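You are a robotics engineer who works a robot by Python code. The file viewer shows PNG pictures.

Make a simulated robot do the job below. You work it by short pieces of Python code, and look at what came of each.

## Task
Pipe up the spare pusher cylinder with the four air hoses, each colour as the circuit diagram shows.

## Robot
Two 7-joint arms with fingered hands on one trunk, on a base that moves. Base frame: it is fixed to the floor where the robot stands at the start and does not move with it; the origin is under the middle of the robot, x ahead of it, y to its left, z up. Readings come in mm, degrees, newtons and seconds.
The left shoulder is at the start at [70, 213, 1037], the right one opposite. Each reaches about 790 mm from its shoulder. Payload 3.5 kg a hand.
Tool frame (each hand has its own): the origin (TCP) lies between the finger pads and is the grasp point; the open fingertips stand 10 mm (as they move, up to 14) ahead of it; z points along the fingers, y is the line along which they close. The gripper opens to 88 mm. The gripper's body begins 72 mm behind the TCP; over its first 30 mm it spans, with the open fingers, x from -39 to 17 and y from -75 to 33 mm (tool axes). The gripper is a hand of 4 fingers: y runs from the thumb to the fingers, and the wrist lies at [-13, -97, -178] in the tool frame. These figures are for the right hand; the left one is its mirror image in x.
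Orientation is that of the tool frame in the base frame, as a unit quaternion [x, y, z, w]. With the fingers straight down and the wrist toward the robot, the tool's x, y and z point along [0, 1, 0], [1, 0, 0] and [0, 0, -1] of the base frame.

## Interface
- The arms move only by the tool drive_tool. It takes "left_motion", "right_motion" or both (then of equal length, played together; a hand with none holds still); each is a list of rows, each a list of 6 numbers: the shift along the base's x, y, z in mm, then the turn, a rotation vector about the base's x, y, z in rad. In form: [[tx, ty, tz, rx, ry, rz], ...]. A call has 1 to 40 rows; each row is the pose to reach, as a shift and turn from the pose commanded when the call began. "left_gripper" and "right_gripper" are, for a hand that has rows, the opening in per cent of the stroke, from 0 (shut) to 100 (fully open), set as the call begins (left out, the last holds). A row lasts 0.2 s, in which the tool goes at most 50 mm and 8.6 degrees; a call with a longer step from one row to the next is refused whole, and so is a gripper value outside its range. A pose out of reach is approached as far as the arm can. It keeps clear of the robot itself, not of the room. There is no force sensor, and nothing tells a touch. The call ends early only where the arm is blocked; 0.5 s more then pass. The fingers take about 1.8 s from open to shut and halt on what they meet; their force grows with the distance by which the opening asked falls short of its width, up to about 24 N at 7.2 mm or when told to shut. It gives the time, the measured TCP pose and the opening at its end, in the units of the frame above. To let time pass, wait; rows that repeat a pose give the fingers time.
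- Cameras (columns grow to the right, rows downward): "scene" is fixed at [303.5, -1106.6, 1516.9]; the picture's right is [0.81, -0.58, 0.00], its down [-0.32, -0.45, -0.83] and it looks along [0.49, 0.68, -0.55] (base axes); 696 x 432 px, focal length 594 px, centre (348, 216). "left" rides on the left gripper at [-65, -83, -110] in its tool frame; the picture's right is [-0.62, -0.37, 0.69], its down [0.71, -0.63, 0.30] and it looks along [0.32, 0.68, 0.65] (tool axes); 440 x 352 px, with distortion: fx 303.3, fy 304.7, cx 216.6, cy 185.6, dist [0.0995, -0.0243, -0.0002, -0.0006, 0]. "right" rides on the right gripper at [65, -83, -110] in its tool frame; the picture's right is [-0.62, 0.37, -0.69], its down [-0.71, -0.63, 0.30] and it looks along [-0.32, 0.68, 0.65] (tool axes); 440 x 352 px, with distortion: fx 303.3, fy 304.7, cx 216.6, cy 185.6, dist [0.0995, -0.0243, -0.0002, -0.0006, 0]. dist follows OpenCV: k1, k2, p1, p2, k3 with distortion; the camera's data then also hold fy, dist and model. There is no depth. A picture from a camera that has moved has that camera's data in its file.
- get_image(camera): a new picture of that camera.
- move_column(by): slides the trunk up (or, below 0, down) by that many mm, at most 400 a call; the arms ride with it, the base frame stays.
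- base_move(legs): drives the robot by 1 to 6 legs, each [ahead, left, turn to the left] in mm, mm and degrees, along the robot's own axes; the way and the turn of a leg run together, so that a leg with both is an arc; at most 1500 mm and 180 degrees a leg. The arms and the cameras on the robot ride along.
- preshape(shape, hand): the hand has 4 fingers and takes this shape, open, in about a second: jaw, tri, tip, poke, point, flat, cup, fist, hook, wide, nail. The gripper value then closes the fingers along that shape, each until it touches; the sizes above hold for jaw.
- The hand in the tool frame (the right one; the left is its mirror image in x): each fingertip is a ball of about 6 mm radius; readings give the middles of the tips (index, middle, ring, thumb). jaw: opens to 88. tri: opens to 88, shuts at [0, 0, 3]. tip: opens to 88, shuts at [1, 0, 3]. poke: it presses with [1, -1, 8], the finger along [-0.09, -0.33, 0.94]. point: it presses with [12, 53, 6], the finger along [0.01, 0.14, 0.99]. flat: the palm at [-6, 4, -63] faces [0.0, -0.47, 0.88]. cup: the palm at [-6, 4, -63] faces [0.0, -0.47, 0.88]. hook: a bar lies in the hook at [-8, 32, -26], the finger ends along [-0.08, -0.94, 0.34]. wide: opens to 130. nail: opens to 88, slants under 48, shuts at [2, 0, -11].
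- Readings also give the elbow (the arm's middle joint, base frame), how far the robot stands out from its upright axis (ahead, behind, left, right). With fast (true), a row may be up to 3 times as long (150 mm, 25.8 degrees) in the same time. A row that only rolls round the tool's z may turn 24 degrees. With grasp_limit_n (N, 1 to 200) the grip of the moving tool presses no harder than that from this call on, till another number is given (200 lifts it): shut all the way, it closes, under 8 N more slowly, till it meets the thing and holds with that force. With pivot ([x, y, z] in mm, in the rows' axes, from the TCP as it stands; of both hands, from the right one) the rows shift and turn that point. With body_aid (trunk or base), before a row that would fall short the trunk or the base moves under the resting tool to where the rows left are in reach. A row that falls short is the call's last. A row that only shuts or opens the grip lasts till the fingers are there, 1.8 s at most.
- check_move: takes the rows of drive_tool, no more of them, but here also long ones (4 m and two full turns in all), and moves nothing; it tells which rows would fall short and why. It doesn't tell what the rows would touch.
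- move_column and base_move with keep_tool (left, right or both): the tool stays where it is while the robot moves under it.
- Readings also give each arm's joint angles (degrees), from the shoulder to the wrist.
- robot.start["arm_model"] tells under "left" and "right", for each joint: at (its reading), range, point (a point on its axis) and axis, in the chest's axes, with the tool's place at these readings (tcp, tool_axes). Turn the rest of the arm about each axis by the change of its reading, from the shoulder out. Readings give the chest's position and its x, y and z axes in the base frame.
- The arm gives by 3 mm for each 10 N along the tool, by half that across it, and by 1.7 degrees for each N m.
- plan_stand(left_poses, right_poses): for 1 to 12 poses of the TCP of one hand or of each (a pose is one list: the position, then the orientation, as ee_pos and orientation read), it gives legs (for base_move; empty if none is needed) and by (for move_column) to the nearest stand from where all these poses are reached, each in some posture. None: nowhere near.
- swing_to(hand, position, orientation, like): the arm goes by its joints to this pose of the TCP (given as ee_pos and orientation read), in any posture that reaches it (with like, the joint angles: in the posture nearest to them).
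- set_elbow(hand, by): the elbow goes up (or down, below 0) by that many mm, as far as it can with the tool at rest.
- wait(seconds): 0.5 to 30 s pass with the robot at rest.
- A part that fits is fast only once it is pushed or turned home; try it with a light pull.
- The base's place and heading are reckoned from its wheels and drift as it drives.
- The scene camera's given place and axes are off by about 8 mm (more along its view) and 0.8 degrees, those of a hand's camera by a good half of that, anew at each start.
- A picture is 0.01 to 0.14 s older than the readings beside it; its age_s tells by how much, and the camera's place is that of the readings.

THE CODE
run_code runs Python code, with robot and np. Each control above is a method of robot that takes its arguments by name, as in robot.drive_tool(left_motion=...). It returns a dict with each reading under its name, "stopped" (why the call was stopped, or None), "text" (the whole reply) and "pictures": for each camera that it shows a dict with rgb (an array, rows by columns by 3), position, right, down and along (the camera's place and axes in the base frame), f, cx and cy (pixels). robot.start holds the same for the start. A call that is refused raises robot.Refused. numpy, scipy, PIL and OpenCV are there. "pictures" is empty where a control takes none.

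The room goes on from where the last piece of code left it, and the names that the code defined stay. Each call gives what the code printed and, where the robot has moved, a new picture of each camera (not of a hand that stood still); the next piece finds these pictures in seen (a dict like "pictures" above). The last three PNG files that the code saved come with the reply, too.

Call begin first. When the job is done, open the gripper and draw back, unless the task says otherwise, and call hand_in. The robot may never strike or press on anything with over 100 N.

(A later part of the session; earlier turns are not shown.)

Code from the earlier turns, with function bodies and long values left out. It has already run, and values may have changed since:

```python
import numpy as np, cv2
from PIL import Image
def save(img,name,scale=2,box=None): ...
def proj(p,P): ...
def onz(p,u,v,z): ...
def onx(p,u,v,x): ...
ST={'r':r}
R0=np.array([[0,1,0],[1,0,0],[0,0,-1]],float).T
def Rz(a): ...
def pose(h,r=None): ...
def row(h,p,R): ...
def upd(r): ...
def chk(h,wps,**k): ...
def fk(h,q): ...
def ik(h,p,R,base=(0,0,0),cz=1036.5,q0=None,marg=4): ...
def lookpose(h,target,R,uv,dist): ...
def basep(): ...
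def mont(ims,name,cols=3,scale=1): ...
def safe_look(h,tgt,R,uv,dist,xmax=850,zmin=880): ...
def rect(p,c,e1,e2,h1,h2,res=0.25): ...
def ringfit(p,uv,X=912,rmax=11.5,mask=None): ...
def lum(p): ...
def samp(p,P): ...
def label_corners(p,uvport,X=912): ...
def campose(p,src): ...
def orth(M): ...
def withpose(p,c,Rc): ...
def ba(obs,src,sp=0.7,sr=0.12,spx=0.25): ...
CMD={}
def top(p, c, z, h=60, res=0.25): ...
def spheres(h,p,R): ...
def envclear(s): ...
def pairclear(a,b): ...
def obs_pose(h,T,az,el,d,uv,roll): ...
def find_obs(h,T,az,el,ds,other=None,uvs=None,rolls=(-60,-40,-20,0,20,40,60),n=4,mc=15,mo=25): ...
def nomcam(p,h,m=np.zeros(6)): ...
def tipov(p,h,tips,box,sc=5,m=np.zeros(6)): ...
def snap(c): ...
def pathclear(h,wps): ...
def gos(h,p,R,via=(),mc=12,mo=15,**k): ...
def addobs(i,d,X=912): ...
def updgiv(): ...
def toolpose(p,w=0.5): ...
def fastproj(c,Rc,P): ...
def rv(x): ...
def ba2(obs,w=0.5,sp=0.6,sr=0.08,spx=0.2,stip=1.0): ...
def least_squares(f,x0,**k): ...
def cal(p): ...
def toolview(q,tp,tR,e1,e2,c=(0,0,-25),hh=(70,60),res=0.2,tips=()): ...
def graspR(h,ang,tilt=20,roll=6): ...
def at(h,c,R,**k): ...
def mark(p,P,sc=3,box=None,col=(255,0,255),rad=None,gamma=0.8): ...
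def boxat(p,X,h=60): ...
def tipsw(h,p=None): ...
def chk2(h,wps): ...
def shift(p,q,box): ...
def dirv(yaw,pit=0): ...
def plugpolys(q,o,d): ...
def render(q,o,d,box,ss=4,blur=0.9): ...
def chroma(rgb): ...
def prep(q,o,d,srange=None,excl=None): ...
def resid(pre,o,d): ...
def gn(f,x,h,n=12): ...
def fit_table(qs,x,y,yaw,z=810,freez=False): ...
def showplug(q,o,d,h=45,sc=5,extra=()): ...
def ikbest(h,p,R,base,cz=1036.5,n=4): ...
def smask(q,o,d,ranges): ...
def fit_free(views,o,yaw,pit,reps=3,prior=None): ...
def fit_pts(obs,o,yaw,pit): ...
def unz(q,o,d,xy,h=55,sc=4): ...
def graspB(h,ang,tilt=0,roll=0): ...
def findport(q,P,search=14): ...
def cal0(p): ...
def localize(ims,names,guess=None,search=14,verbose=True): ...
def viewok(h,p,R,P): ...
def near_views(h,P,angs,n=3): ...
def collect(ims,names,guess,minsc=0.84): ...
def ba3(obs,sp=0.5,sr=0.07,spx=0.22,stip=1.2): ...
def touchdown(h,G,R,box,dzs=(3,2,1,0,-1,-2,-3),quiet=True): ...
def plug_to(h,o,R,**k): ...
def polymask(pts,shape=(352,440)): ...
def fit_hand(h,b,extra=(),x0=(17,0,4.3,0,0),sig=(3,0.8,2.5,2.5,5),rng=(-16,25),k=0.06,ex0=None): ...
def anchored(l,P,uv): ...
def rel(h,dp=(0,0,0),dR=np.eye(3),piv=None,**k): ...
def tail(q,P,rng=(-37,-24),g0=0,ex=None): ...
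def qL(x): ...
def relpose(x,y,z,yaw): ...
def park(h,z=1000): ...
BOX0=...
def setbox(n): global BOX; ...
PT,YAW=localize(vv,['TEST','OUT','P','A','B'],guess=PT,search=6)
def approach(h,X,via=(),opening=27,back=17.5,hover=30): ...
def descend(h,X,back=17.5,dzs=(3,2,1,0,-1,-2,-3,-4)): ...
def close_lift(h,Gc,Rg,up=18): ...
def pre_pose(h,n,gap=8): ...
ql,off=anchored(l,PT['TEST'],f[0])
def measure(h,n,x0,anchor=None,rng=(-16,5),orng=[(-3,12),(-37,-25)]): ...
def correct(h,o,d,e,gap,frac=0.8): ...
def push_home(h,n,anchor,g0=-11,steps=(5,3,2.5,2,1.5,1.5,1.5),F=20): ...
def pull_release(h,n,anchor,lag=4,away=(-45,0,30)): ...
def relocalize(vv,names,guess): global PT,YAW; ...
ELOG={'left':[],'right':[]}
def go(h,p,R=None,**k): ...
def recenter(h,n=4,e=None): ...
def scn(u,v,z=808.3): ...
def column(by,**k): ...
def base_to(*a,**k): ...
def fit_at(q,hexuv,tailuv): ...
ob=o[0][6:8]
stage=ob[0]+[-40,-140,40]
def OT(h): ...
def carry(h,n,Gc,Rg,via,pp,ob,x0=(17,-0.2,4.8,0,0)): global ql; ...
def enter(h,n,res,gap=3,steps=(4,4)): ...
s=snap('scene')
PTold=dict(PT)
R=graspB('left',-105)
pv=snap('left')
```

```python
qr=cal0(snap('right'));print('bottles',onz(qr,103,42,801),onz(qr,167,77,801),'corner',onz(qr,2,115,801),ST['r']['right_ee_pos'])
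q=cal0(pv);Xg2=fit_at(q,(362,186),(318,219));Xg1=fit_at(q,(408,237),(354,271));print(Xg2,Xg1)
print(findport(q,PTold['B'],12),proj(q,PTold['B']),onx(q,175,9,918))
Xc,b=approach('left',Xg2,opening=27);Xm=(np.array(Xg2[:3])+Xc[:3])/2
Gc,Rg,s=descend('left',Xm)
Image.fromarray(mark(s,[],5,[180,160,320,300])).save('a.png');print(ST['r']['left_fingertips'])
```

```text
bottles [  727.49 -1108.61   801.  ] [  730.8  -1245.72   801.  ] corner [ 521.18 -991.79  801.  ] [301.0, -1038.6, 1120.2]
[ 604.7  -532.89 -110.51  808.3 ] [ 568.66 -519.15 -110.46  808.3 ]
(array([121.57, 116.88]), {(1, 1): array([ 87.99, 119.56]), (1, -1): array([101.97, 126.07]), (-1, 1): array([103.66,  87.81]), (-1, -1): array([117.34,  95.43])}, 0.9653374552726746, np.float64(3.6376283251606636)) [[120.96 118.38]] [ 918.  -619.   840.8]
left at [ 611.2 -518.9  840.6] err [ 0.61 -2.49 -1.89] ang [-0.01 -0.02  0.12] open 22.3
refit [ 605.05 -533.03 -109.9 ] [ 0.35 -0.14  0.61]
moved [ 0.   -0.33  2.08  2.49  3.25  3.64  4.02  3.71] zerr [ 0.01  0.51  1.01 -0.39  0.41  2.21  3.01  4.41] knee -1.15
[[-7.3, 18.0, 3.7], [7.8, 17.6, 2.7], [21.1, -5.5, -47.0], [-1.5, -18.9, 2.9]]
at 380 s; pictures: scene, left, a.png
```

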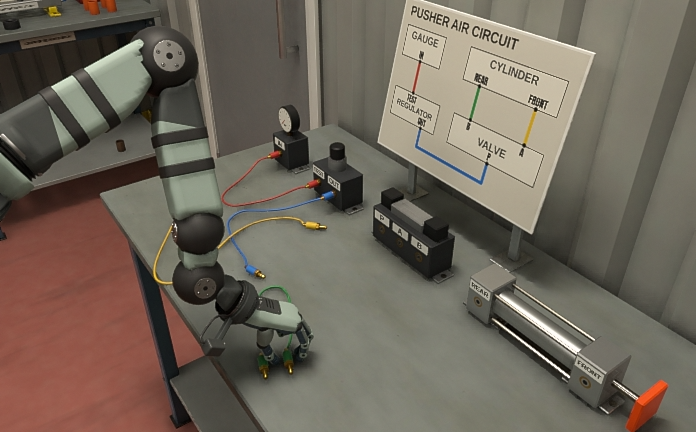

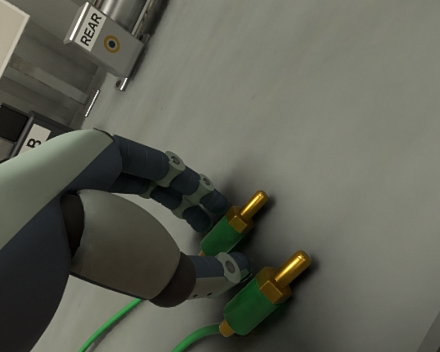

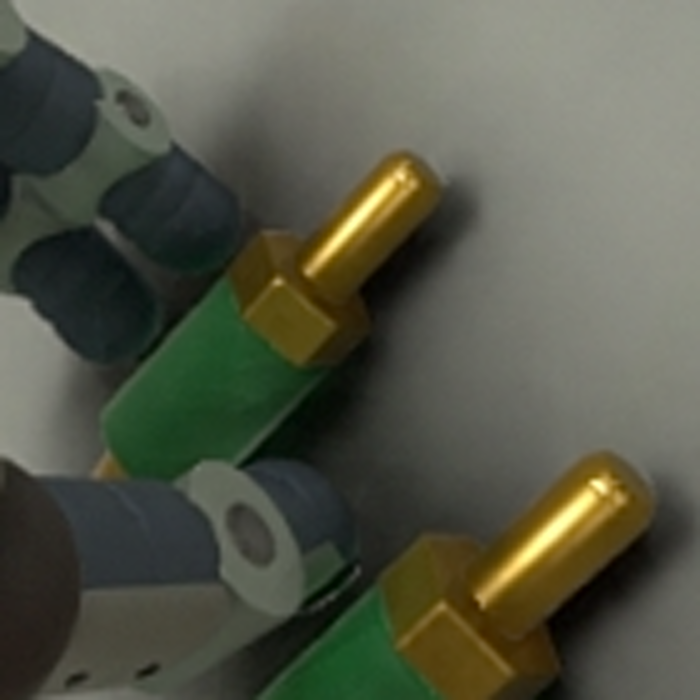

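```python
BOX0[-1]=(np.array([685,-1600,800.]),np.array([1200,-1030,1080.]));setbox('B')
def obs_for(n,az=-122,el=10,d=340,uv=(140,90),ro=-40): return obs_pose('right',PT[n]+[-10,0,0],az,el,d,uv,ro)
ob=obs_for('B');print(ob[0],envclear(spheres('right',*ob)),pairclear(spheres('right',*ob),spheres('left',PT['B']+[-17,0,3],graspB('left',0,2,5))),ik('right',*ob,(245,-520,-35),1157,marg=7)[:2])
stage=ob[0]+[-40,-120,40]
gos('right',stage+[-154,4,0],ob[1],via=[(np.array([520,-900,1020.]),Rz(20)@R0)],step=45,astep=8,hold=1)
def carry2(h,n,names,Gc,Rg,newbase,obk,mid=None,x0=(17,-0.2,4.8,0,0),up=45):
    global ql,ob
    o_='right' if h=='left' else 'left';sg=1 if h=='left' else -1
    g0=close_lift(h,Gc,Rg)
    if ST['r'][h+'_opening']<3: print('no grip');return None
    if mid is not None: go(h,mid[0],mid[1],step=30,astep=8)
    else: at(h,Gc+[0,0,up],Rg,step=20,quiet=True)
    base_to(*newbase);PTold=dict(PT);vv=[]
    for off,ang in (([-120,30*sg,40],-25*sg),([-115,5*sg,38],-8*sg)):
        gos(h,PTold[n]+off,graspB(h,ang,22),step=35,astep=8,hold=2,mc=0);vv.append(snap(h))
    relocalize(vv,names,PTold);recenter(h,2)
    pp=pre_pose(h,n,10);go(h,*pp,via=[(pp[0]+[-25,0,8],pp[1])],step=30,astep=8)
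    ob=obs_for(n,**obk);gos(o_,*ob,hold=3,mo=5)
    b=snap(h);l=snap(o_);f=findport(cal0(l),PT[n],6)
    if f is None: print('port not found');ql=cal0(l)
    else: ql,off=anchored(l,PT[n],f[0]);print('anchor',off,f[2:])
    X1_,_=fit_hand(h,b,x0=x0,sig=(3,0.5,1.2,2.5,4),k=0.1,rng=(-16,6));print('own',X1_)
    X,o,d,e,ims=measure(h,n,X1_,ql)
    return X,o,d,e,ims+[mark(ql,[],6,boxat(ql,o-10*d,35),gamma=0.55)]
res=carry2('left','B',['B','A','P'],Gc,Rg,(245,-520,-35),{},mid=(np.array([630,-500,865.]),graspB('left',-85,0,5)))
mont(res[4],'a.png',3)
```

```text
[ 862.36 -676.57  897.85] 43.93072017373659 40.85909769589861 (array([  74.36,  -16.  ,   57.45,   20.73,  -20.56,  -41.39, -117.07]), np.float64(0.007454767242624348))
right at [ 667.9 -794.3  938.5] err [-0.46 -1.73  0.65] ang [ 0.15 -0.01 -0.2 ] open 23.7
opening 7.0
left at [ 632.9 -501.5  864.1] err [ 2.9 -1.5 -0.9] ang [-0.07 -0.03  0.27] open 7.4
right cmd-vs-read [1.59 3.27 0.75] [ 0.23  0.03 -0.11]
left cmd-vs-read [ 1.11  1.1  -1.3 ] [-0.14 -0.12  0.41]
base [249.2, -522.0, -35.3] [654.0, 265.0, 406.0, 298.0]
left at [ 798.6 -436.9  879.1] err [-0.22  0.73 -0.9 ] ang [-0.12  0.07  0.27] open 6.2
left at [ 805.9 -461.9  880.4] err [2.08 0.73 2.4 ] ang [0.1  0.03 0.3 ] open 6.2
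210 B [395.83 127.52] 2 0.98 4.7
210 A [314.71 112.2 ] 4 0.98 5.0
210 P [257.22 100.66] 4 0.96 4.7
211 B [402.29 149.38] 2 0.97 4.8
211 A [332.08 113.91] 4 0.96 4.7
211 P [283.63  88.61] 4 0.91 5.2
shift [ 8.44  6.87 -0.66] yaw 0.37 cost 7.4 n 26
[[ 0.18 -0.44  0.13]
 [-0.19  0.43 -0.08]]
{'A': array([ 919.97, -414.03,  839.68]), 'B': array([ 920.35, -469.33,  839.68]), 'P': array([ 919.64, -358.83,  839.7 ])}
recenter left [ 0.93  0.73  0.75 -0.01  0.05  0.29]
left at [ 876.7 -469.7  842.3] err [-0.49  0.07 -1.59] ang [ 0.04 -0.07 -0.28] open 6.9
right at [ 863.8 -677.3  899.2] err [-0.09  0.97  1.67] ang [ 0.23  0.03 -0.41] open 23.7
anchor [-0.09 -0.16 -1.04] (0.8760905861854553, np.float64(3.082774973922072))
own [-14.69  -0.42   7.25  -2.51  -1.52]
in hand [-16.5   -2.94   3.96  -1.96  -3.06] tip-port [-10.74  -3.98   0.55] yaw -2.6 pitch 4.9 open 7.9
at 402 s; pictures: scene, right, left, a.png
```

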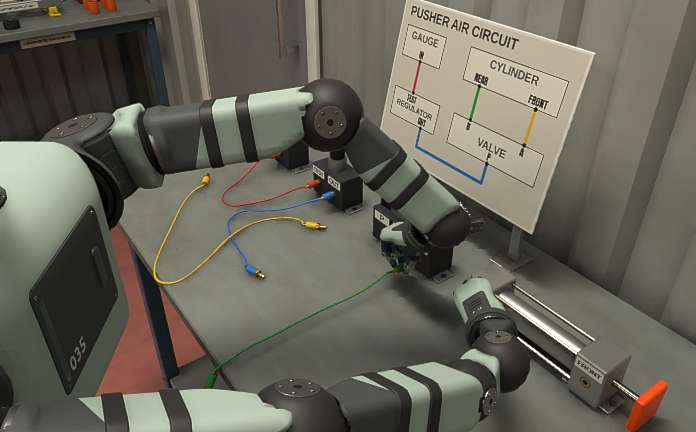

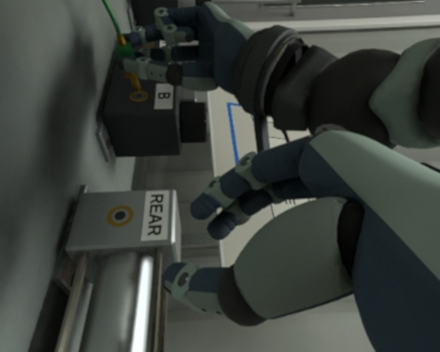

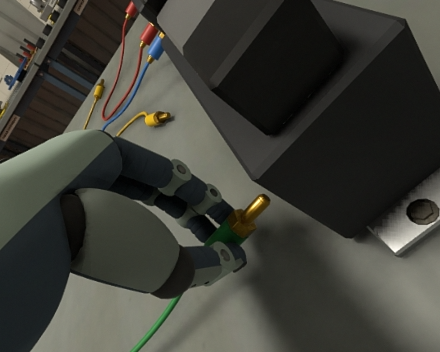

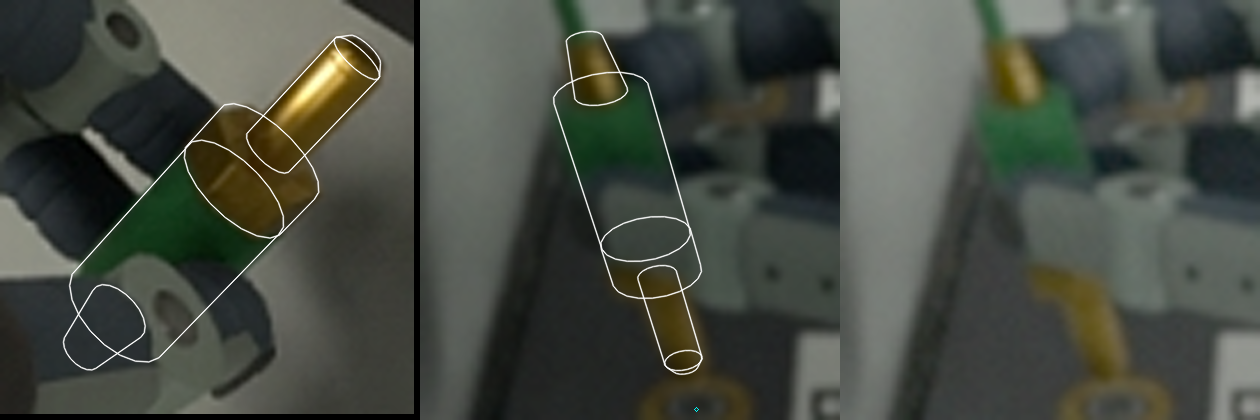

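```python
X,o,d,e=res[:4];print(ST['r']['left_fingertips'])
correct('left',o,d,e*[1,0.8,1],7)
X,o,d,e,im=measure('left','B',X,ql)
if abs(e[1])<2.2 and abs(e[2])<2:
    e2=e*[1,0.6,0.9];ims=enter('left','B',(X,o,d,e2))
else: ims=[]
mont(im+ims,'a.png',4)
```

```text
[[-8.2, 8.1, 4.7], [7.7, 9.8, 4.2], [21.1, -4.9, -52.7], [-0.2, -12.4, 2.3]]
left at [ 881.  -468.3  844.1] err [-0.01 -0.56 -1.44] ang [-0.1   0.13 -0.03] open 7.4
in hand [-16.96  -4.3    2.51  -2.24  -3.49] tip-port [-6.61 -2.53  1.15] yaw -0.6 pitch 1.2 open 7.4
at 404 s; pictures: scene, left, a.png
```

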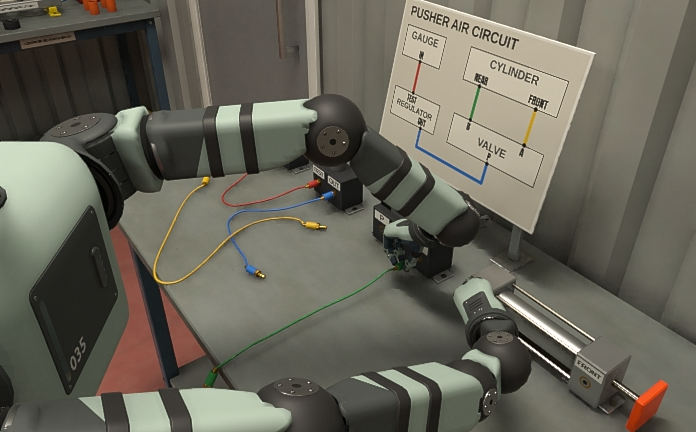

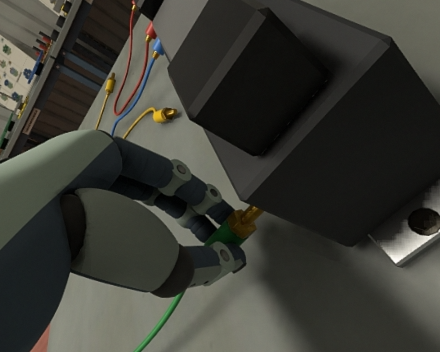

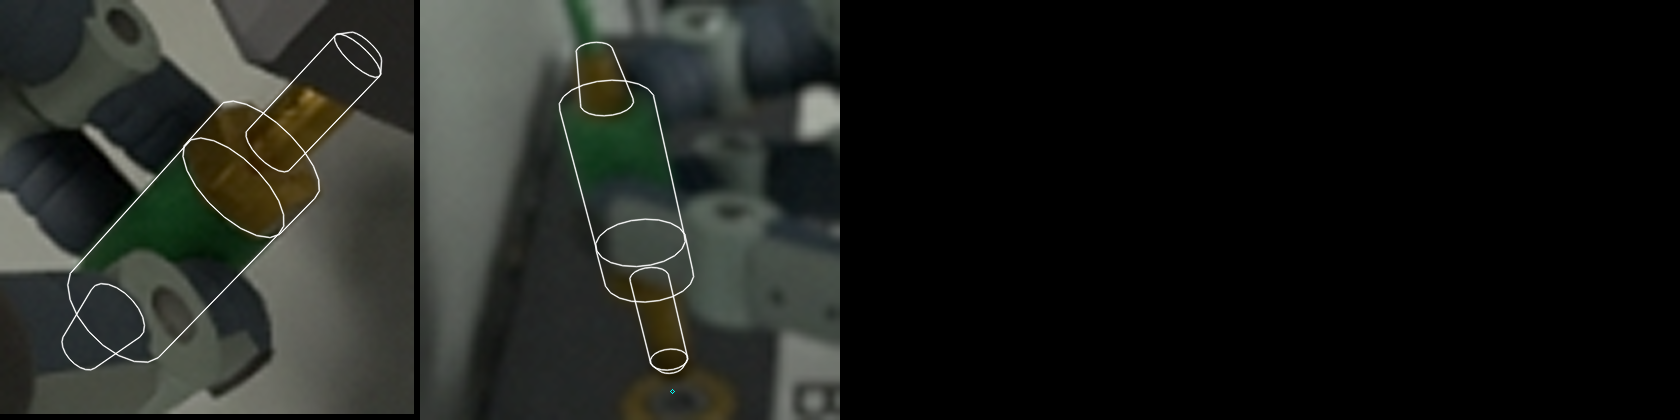

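```python
ims=enter('left','B',(X,o,d,np.array([e[0],-1.1,0.5])))
mont(ims,'a.png',3)
```

```text
left at [ 884.3 -466.2  844.7] err [-0.34  0.69 -0.89] ang [-0.09 -0.05 -0.01] open 7.4
left at [ 888.6 -467.5  845.2] err [-0.04 -0.64 -0.39] ang [-0.09 -0.05 -0.01] open 7.4
[[-8.2, 8.1, 4.7], [7.7, 9.8, 4.2], [21.1, -4.9, -52.7], [-0.2, -12.4, 2.3]] 7.4
left at [ 892.7 -467.3  845.7] err [ 0.06 -0.47  0.11] ang [-0.09  0.06  0.11] open 7.4
[[-8.2, 8.1, 4.7], [7.7, 9.8, 4.2], [21.1, -4.9, -52.7], [-0.2, -12.4, 2.3]] 7.4
expected gap -11 seen [-10.59   1.04]
at 407 s; pictures: scene, left, a.png
```

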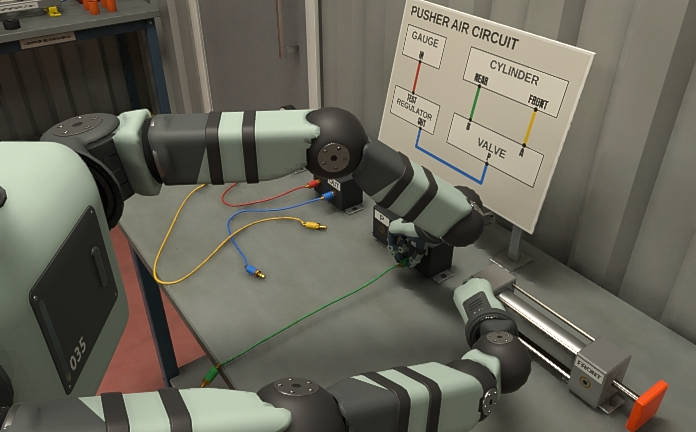

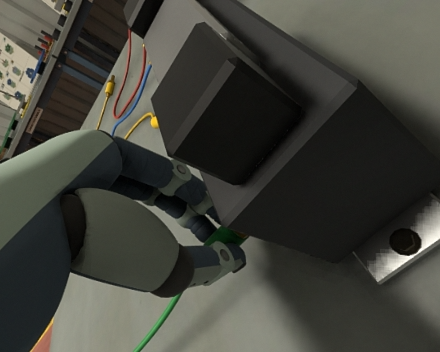

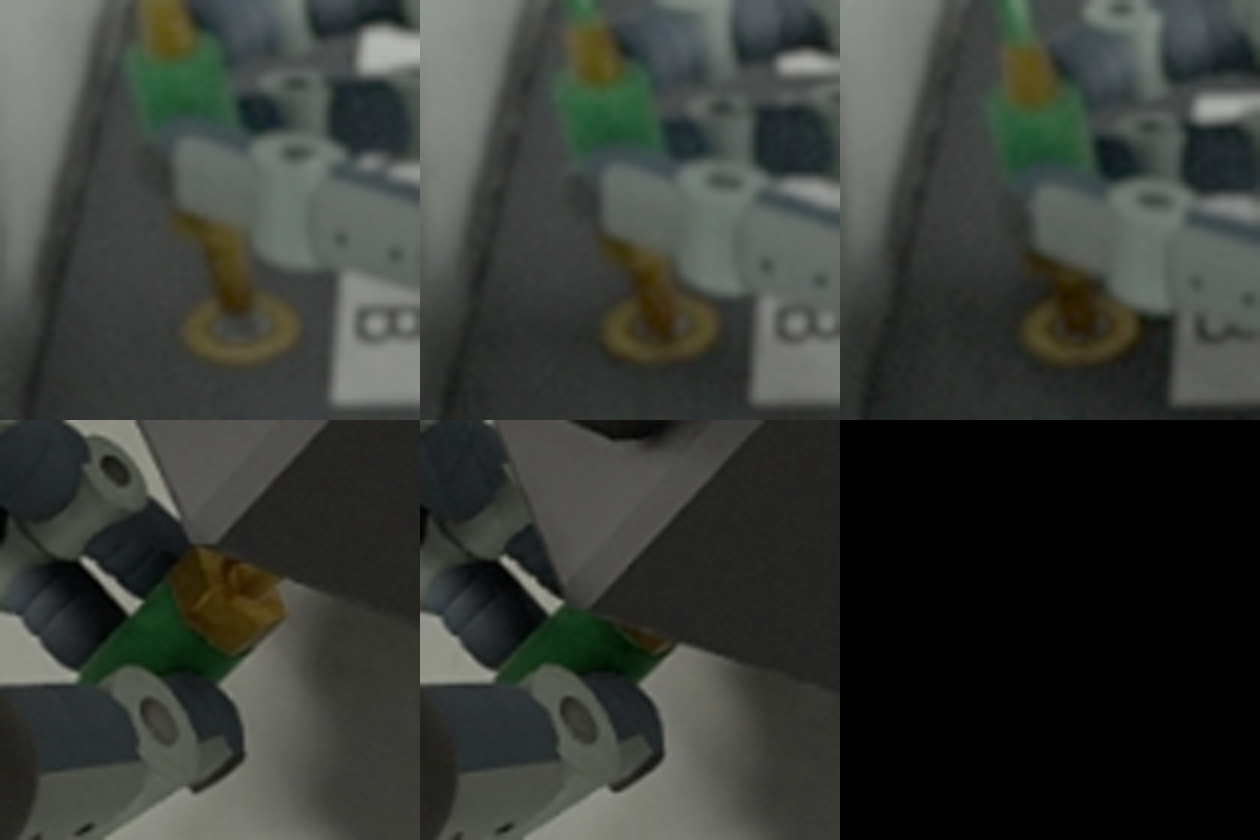

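```python
ims=push_home('left','B',ql,g0=-10.6)
mont(ims,'a.png',4)
```

```text
step 5 gap [-8.51 -0.6 ] lag 1.5 6.1 [[-2.8, 8.1, 3.3], [9.4, 7.7, 3.2]]
step 3 gap [-6.61 -1.06] lag 2.4 5.5 [[-2.8, 8.1, 3.3], [8.4, 9.8, 3.7]]
step 2.5 gap [-5.98 -1.63] lag 3.1 5.5 [[-2.8, 8.1, 3.3], [8.4, 9.8, 3.7]]
step 2 gap [-3.87 -1.1 ] lag 2.1 5.5 [[-3.8, 8.4, 4.0], [8.4, 9.8, 3.7]]
step 1.5 gap [-3.32 -0.76] lag 3.7 4.0 [[-9.2, 6.9, 4.0], [7.2, 8.4, 2.7]]
step 1.5 gap [-3.17 -0.88] lag 3.8 4.2 [[-8.2, 7.9, 4.6], [8.1, 8.3, 3.0]]
step 1.5 gap [-2.38 -1.49] lag 7.3 4.3 [[-7.9, 8.1, 4.1], [8.1, 8.3, 3.0]]
at 413 s; pictures: scene, left, a.png
```

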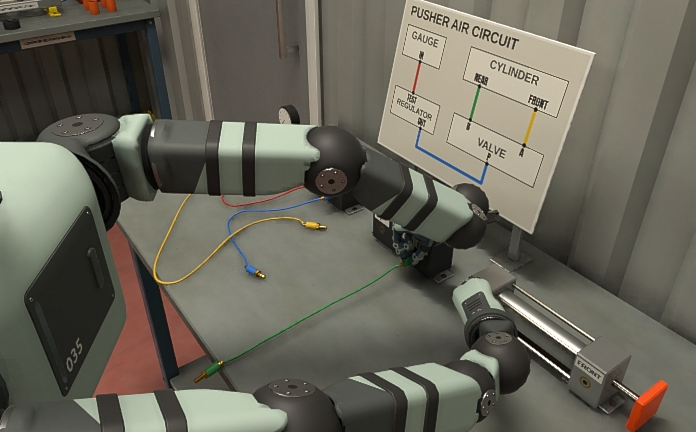

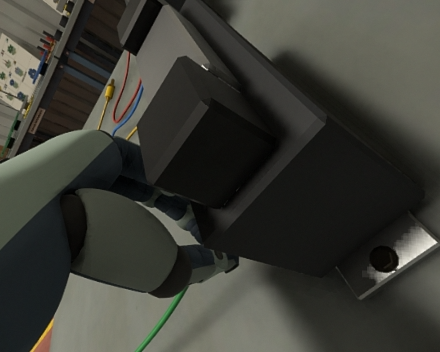

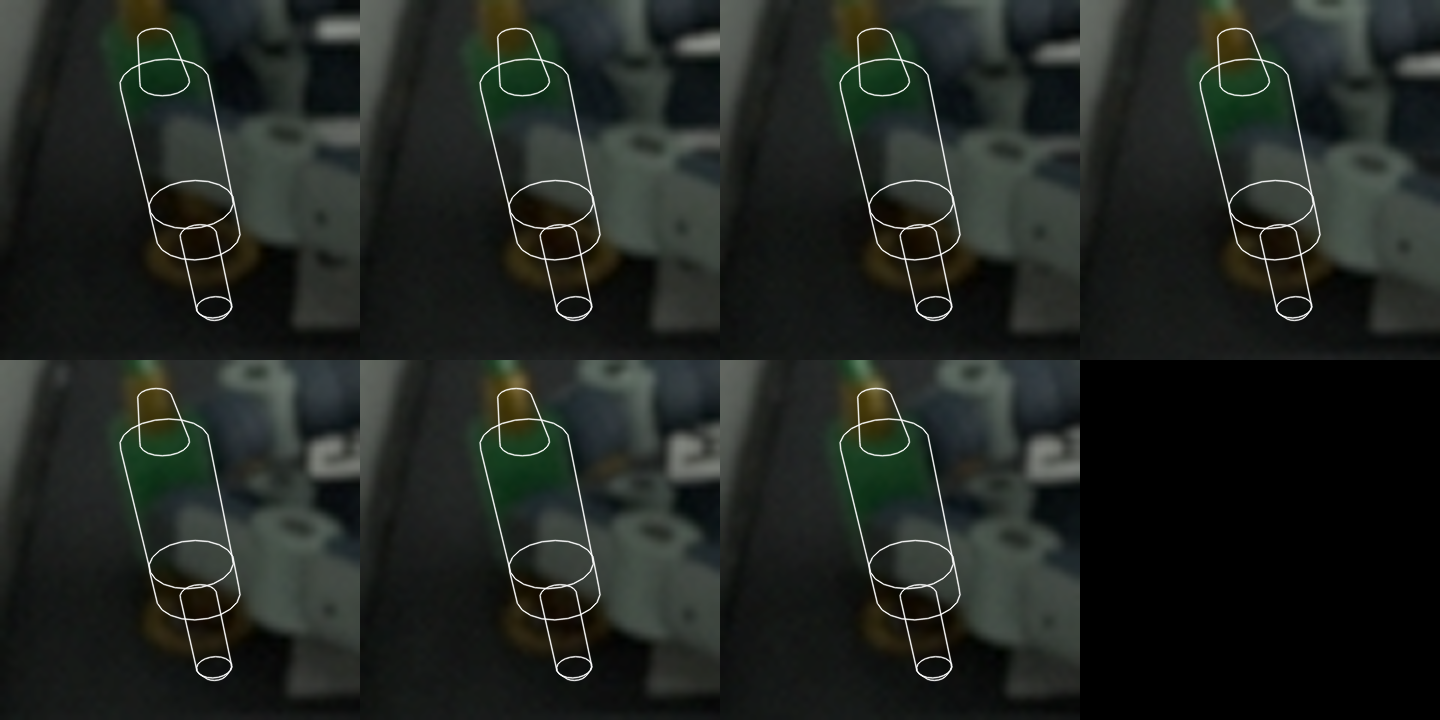

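```python
def A_(l): return withpose(l,ql['position'],np.array([ql['right'],ql['down'],ql['along']]).T)
def regrip(h,n,gap,depth=2.2,back=18.5,lag=5):
    o_='right' if h=='left' else 'left';a=dirv(YAW)
    rel(h,-a*lag,step=2.5,hold=0,grip=0,grasp_limit_n=5,quiet=True)
    rel(h,[0,0,0],grip=26,hold=3,quiet=True);i0=A_(snap(o_));t=tail(i0,PT[n],g0=gap);print('released gap',t)
    Ri=graspB(h,YAW,2,3);ot_=np.array([back if h=='right' else -back,-0.8,depth])
    go(h,PT[n]+a*t[0]-Ri@ot_,Ri,step=4,astep=4,hold=2,check=False);i1=A_(snap(o_));b0=snap(h)
    rel(h,[0,0,0],grip=0,grasp_limit_n=6,hold=2);i2=A_(snap(o_));print(ST['r'][h+'_fingertips'])
    bo=[185,180,290,285] if h=='left' else [140,180,245,285]
    return t[0],[showplug(q,PT[n]+a*t[0],a,35,6) for q in (i0,i1,i2)]+[mark(b0,[],4,bo),mark(snap(h),[],4,bo)]
g,ims=regrip('left','B',-3)
mont(ims,'a.png',3)
```

```text
released gap [-3.44 -0.61]
left at [ 899.6 -468.2  840.7] err [ 1.27  0.55 -0.57] ang [ 0.09  0.28 -0.19] open 22.3
left at [ 899.4 -467.9  840.7] err [ 1.07  0.85 -0.57] ang [ 0.09  0.27 -0.08] open 9.1
[[-6.9, 10.5, 4.2], [7.1, 10.5, 3.9], [21.4, -6.2, -51.4], [0.1, -13.2, 2.4]]
at 419 s; pictures: scene, left, a.png
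```

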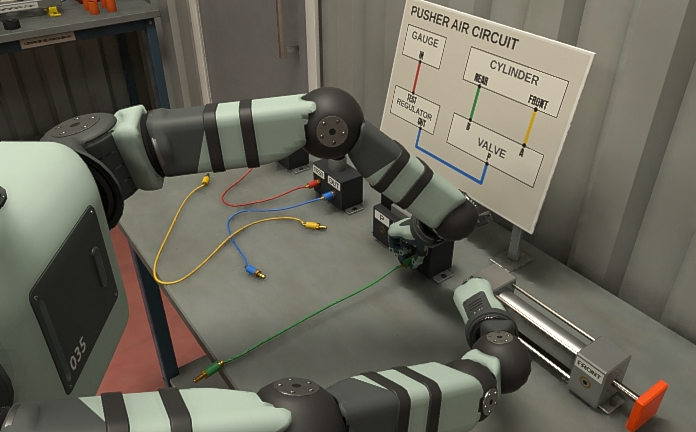

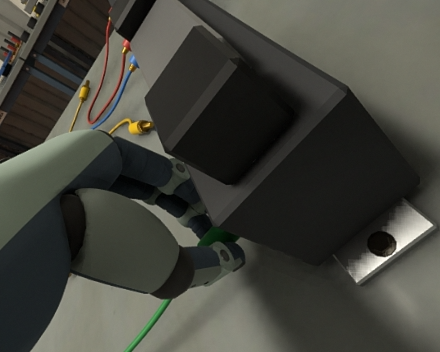

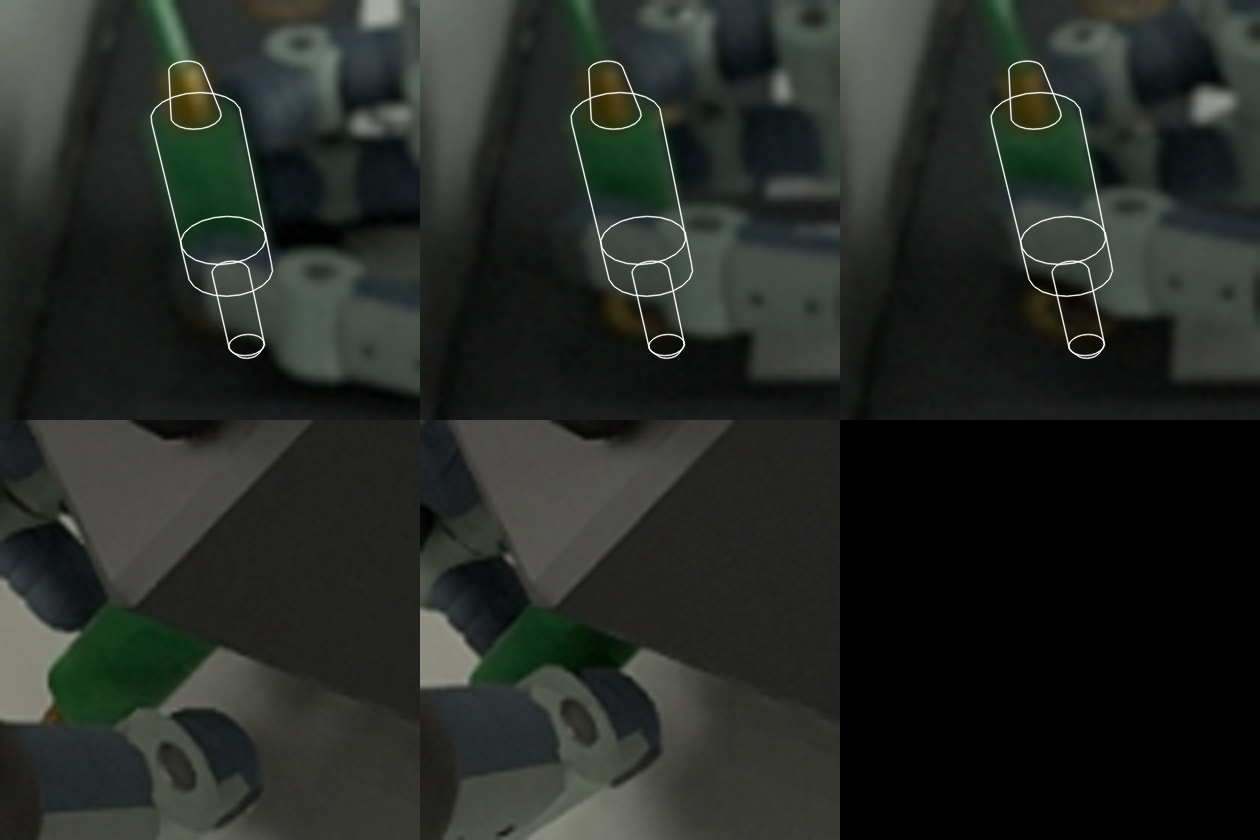

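```python
ims=push_home('left','B',ql,g0=-3.4,steps=(3,1.5,1.5,1.2,1.2,1))
mont(ims,'a.png',4)
```

```text
step 3 gap [-2.18  0.39] lag 1.4 6.2 [[-8.1, 8.9, 4.8], [8.3, 9.1, 3.3]]
step 1.5 gap [-1.76 -0.74] lag 3.0 6.1 [[-8.1, 8.9, 4.8], [8.3, 9.1, 3.3]]
step 1.5 gap [-1.57 -0.45] lag 4.0 6.1 [[-8.0, 8.1, 3.8], [7.3, 9.1, 4.0]]
step 1.2 gap [-1.04 -0.77] lag 3.4 6.1 [[-8.0, 8.1, 3.8], [7.3, 9.1, 4.0]]
step 1.2 gap [-0.22 -1.07] lag 4.2 6.1 [[-6.5, 8.0, 3.5], [7.3, 9.1, 4.0]]
at 423 s; pictures: scene, left, a.png
```

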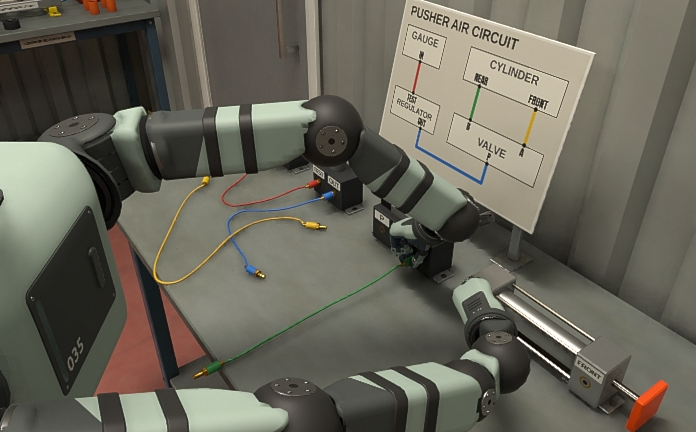

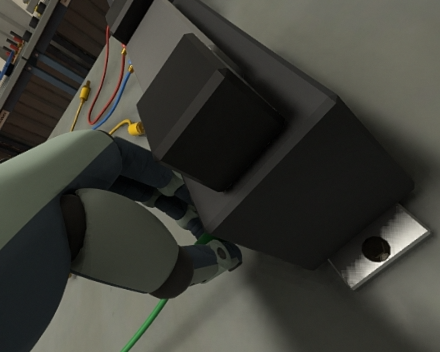

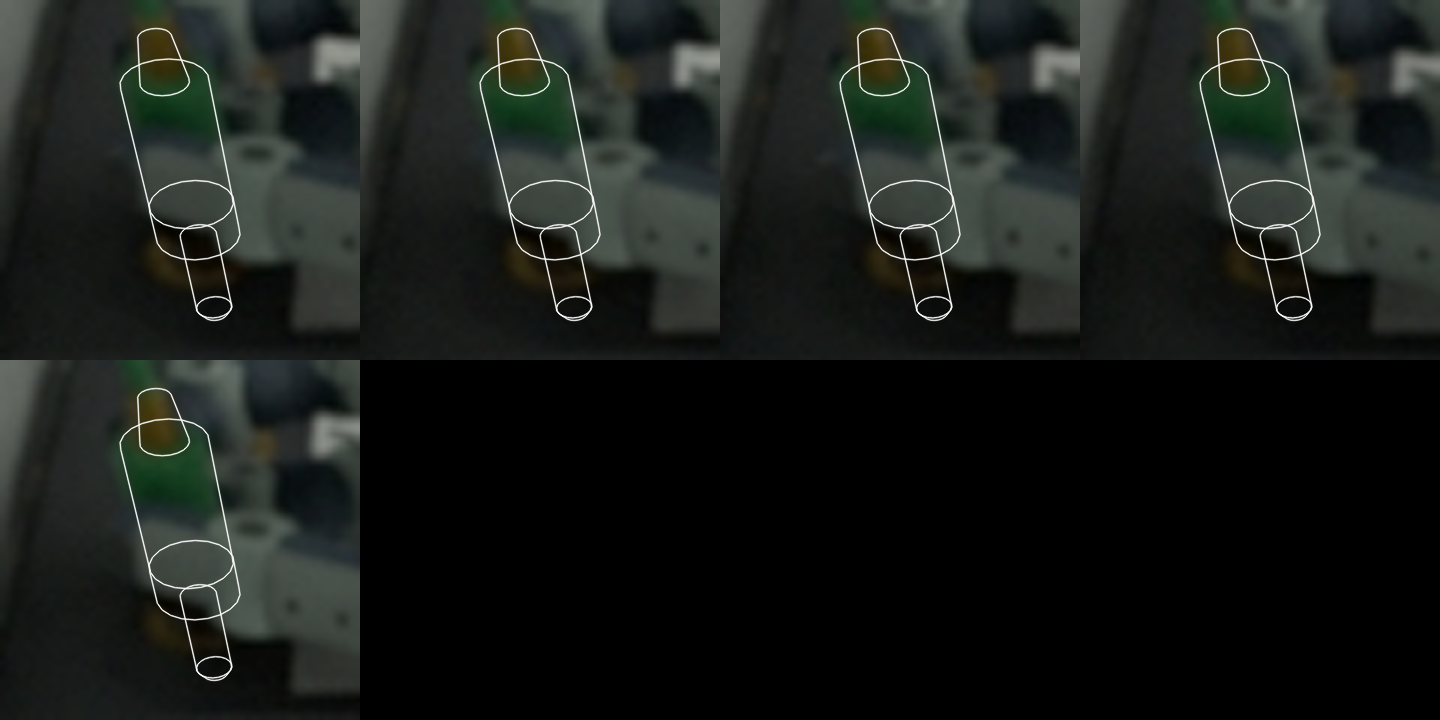

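```python
def stab(l,ref,box):
    sh=shift(ref,l,np.array(box));q=A_(l);q['cx']=ql['cx']+sh[0];q['cy']=ql['cy']+sh[1];return q,sh
sb=[95,110,215,165]
l=snap('right');q,sh=stab(l,ql,sb);print('now',sh,tail(q,PT['B'],g0=-1.5));ims=[showplug(q,PT['B'],dirv(YAW),30,6)]
for dx in (1.2,1.2,1.0):
    rel('left',dirv(YAW)*dx,step=2.5,hold=1,quiet=True);l=snap('right');q,sh=stab(l,ql,sb);t=tail(q,PT['B'],g0=-0.5);lag=(CMD['left'][0]-pose('left')[0])@dirv(YAW)
    print(dx,sh,t,round(lag,1),ST['r']['left_opening'],ST['r']['left_fingertips'][:2]);ims.append(showplug(q,PT['B'],dirv(YAW),30,6))
    if t[0]>-0.4 or lag>7: break
mont(ims,'a.png',4)
```

```text
now [-0.    3.27] [-3.46 -0.37]
1.2 [-0.13  3.7 ] [-2.92 -0.33] 6.0 6.1 [[-6.5, 8.0, 3.5], [7.3, 9.1, 4.0]]
1.2 [0.52 3.71] [-0.19 -0.65] 3.5 6.2 [[-7.3, 7.9, 2.5], [7.7, 8.6, 3.8]]
at 424 s; pictures: scene, left, a.png
```

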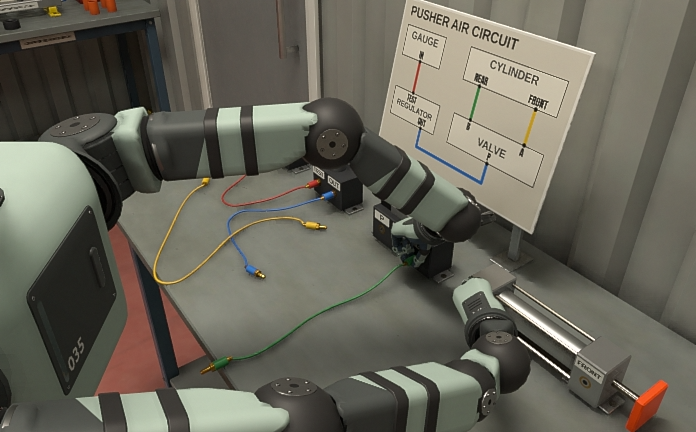

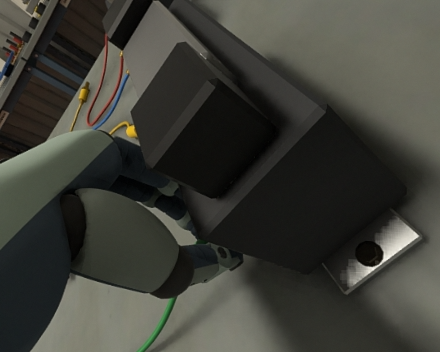

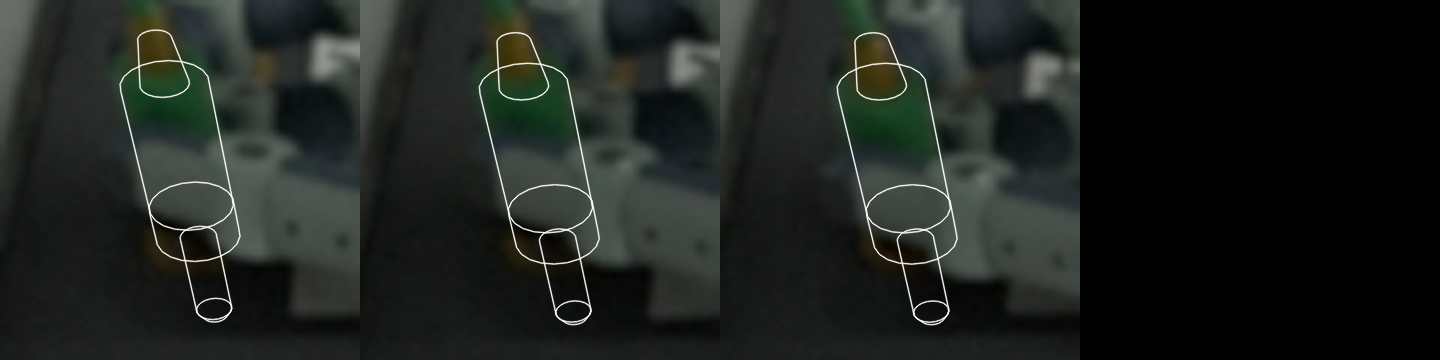

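```python
def stabbox(n):
    P=PT[n];uv=proj(ql,np.array([P+[0,-12,-45],P+[0,-12,45],P+[0,-60,-45],P+[0,-60,45],P+[35,-35,0]]));lo=np.maximum(uv.min(0),2);hi=np.minimum(uv.max(0),[437,349]);return [int(lo[0]),int(max(lo[1],proj(ql,P)[0][1]+10)),int(hi[0]),int(max(hi[1],proj(ql,P)[0][1]+50))]
def pull_release(h,n,lag=4,away=(-45,0,30),sb=None):
    o_='right' if h=='left' else 'left';a=dirv(YAW);sb=sb or stabbox(n);A=lambda l:stab(l,ql,sb)[0]
    rel(h,-a*lag,step=2,hold=1,grip=0,grasp_limit_n=7,quiet=True);q0=A(snap(o_));print('relaxed',tail(q0,PT[n]),'lag',round((CMD[h][0]-pose(h)[0])@a,1))
    rel(h,-a*4,step=1.3,hold=2,quiet=True);q1=A(snap(o_));print('pulled',tail(q1,PT[n]),'lag',round((CMD[h][0]-pose(h)[0])@a,1),ST['r'][h+'_opening'])
    rel(h,a*1.5,grip=26,hold=4,quiet=True)
    rel(h,-a*6+[0,0,22],step=8,quiet=True);rel(h,away,step=20,hold=1,quiet=True);q2=A(snap(o_));print('free',tail(q2,PT[n]))
    return [showplug(q,PT[n],a,30,7) for q in (q0,q1,q2)]
def push_home(h,n,g0=-11,steps=(5,3,2.5,2,1.5,1.5,1.5,1.2,1.2),F=20,sb=None):
    o_='right' if h=='left' else 'left';a=dirv(YAW);ims=[];g=g0;sb=sb or stabbox(n)
    rel(h,[0,0,0],grip=0,grasp_limit_n=F,hold=0,quiet=True)
    for dx in steps:
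        rel(h,a*dx,step=2.5,hold=1,quiet=True);q,sh=stab(snap(o_),ql,sb)
        t=tail(q,PT[n],g0=min(0,g+dx*0.6));g=t[0];lag=(CMD[h][0]-pose(h)[0])@a
        print('step',dx,'gap',t,'shift',sh,'lag',round(lag,1),ST['r'][h+'_opening'],ST['r'][h+'_fingertips'][:2]);ims.append(showplug(q,PT[n],a,30,6))
        if (g>-1.2 and lag>1.5) or lag>7.5 or ST['r'][h+'_opening']<3.5: break
    return ims
print(stabbox('B'))
mont(pull_release('left','B',4.5,sb=sb),'a.png',3)
gos('right',ob[0]+[-40,-120,40],ob[1]);park('right');gos('left',np.array([800,-400,930.]),graspB('left',-45),mc=5,hold=2)
s=snap('scene');save(s['rgb'],'b.png',4,(145,200,450,432))
```

```text
[81, 105, 181, 145]
relaxed [-0.12 -0.15] lag 0.7
pulled [0.14 0.53] lag -3.1 7.7
free [0.54 0.76]
right at [ 822.2 -796.6  938.1] err [-1.69  1.67  0.57] ang [ 0.21  0.1  -0.02] open 23.7
right at [  461.9 -1035.6  1121.9] err [2.47 2.83 1.7 ] ang [ 0.26  0.   -0.03] open 23.7
left at [ 799.5 -400.6  929.6] err [-0.5 -0.6 -0.4] ang [ 0.02 -0.26 -0.03] open 21.5
at 439 s; pictures: scene, right, left, a.png, b.png
```

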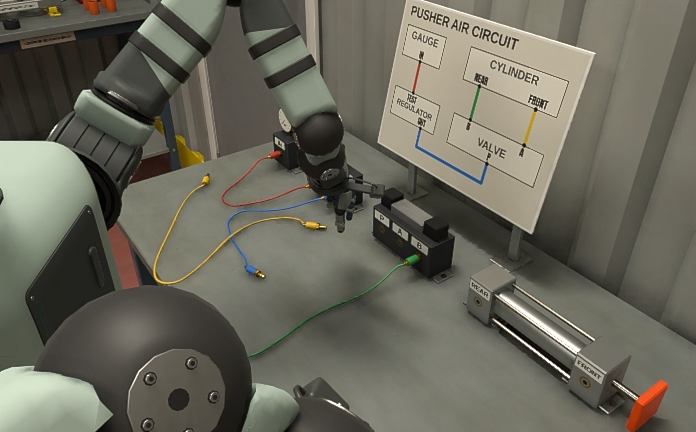

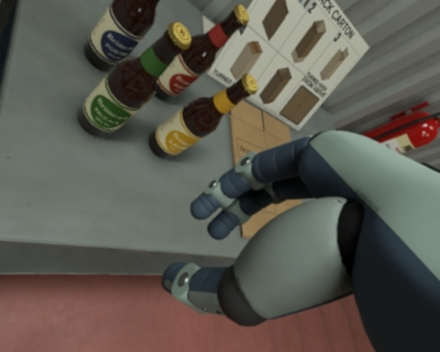

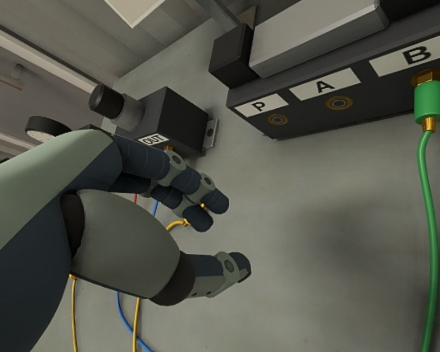

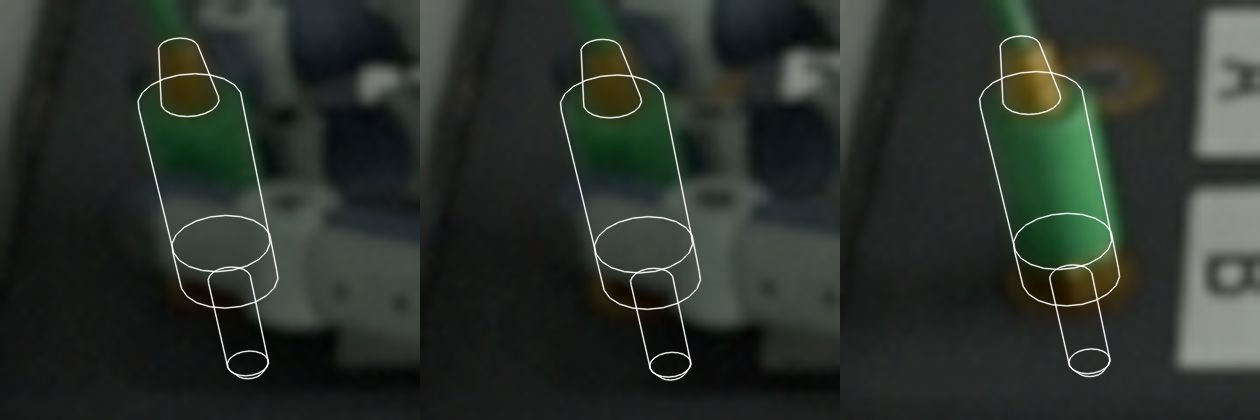

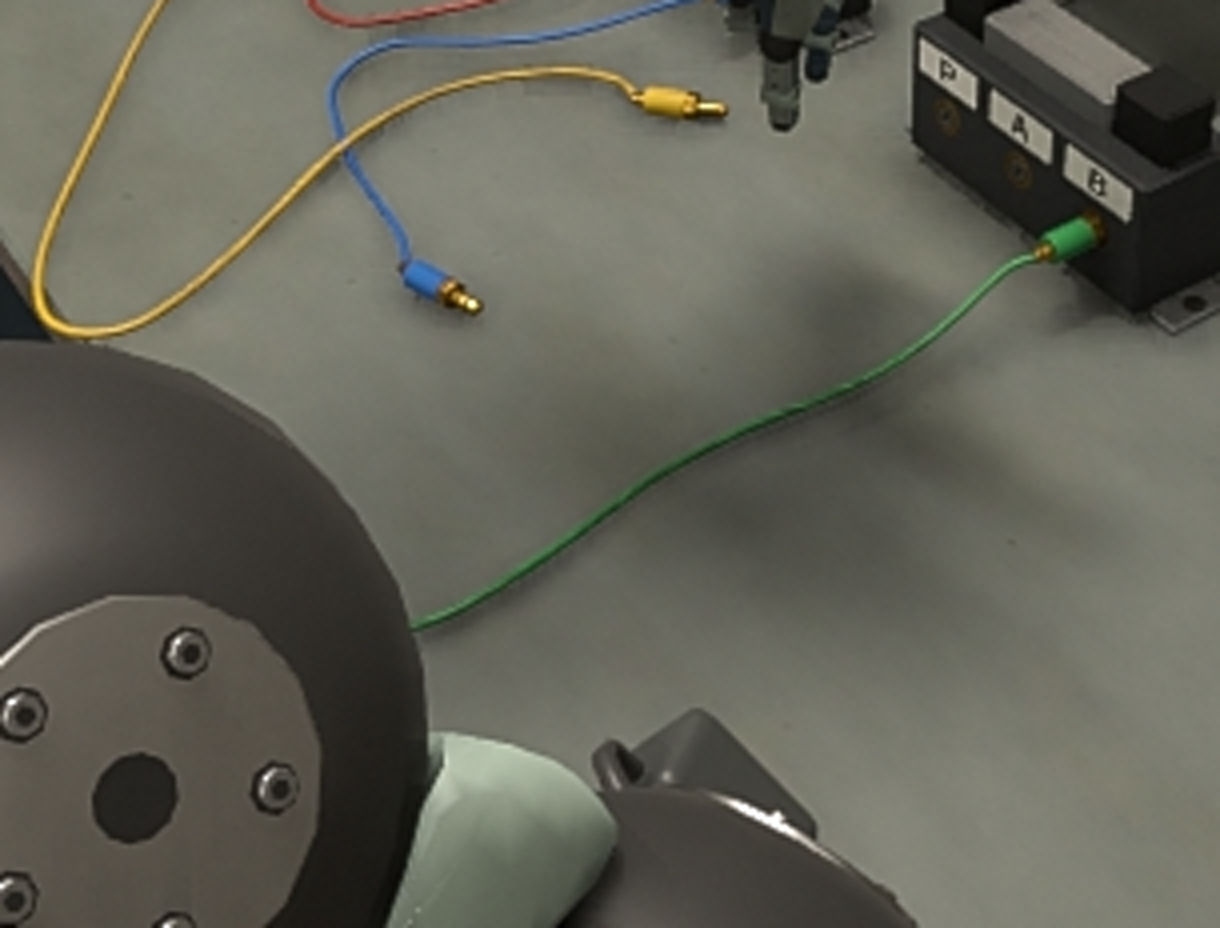

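```python
recenter('left',2,e=np.mean(ELOG['left'][-3:],0)*0.7)
vv=[]
for off,ang,tl in (([-90,60,40],-55,0),([-120,30,40],-25,22),([-115,5,38],-8,22)):
    gos('left',PT['A']+off,graspB('left',ang,tl),hold=3,mc=0);vv.append(snap('left'))
relocalize(vv,['A','P'],dict(PT));recenter('left',3)
gos('left',np.array([815,-215,885.]),graspB('left',-55),hold=3,grip=27);pv=snap('left')
Image.fromarray(mark(pv,[],2.5)).save('a.png')
```

```text
recenter left [-0.11  0.1   0.29 -0.01  0.07 -0.04]
left at [ 829.2 -351.9  879.9] err [-0.77  2.13  0.22] ang [ 0.26 -0.    0.13] open 21.5
left at [ 799.8 -383.7  878. ] err [-0.17  0.33 -1.68] ang [-0.06  0.04 -0.08] open 21.5
left at [ 804.9 -407.1  876.2] err [-0.07  1.93 -1.48] ang [ 0.08  0.14 -0.17] open 21.5
247 A [350.82  76.61] 4 0.98 4.8
247 P [268.79 115.13] 4 0.98 5.2
248 A [391.86 127.79] 2 0.97 4.8
248 P [311.61 112.6 ] 4 0.98 4.1
249 A [400.12 142.28] 2 0.98 4.9
249 P [329.6  108.19] 4 0.96 5.3
shift [ 8.71  7.14 -0.55] yaw 0.36 cost 10.5 n 26
[[ 0.21 -0.6  -0.71]
 [-0.27  0.09  0.12]
 [ 0.05  0.46  0.57]]
{'A': array([ 920.45, -414.  ,  839.87]), 'P': array([ 920.23, -358.56,  839.71])}
recenter left [-0.34  1.47 -0.98  0.09  0.06 -0.04]
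left at [ 816.9 -216.2  884.6] err [ 1.9 -1.2 -0.4] ang [-0.26  0.   -0.28] open 21.5
at 446 s; pictures: scene, left, a.png
```

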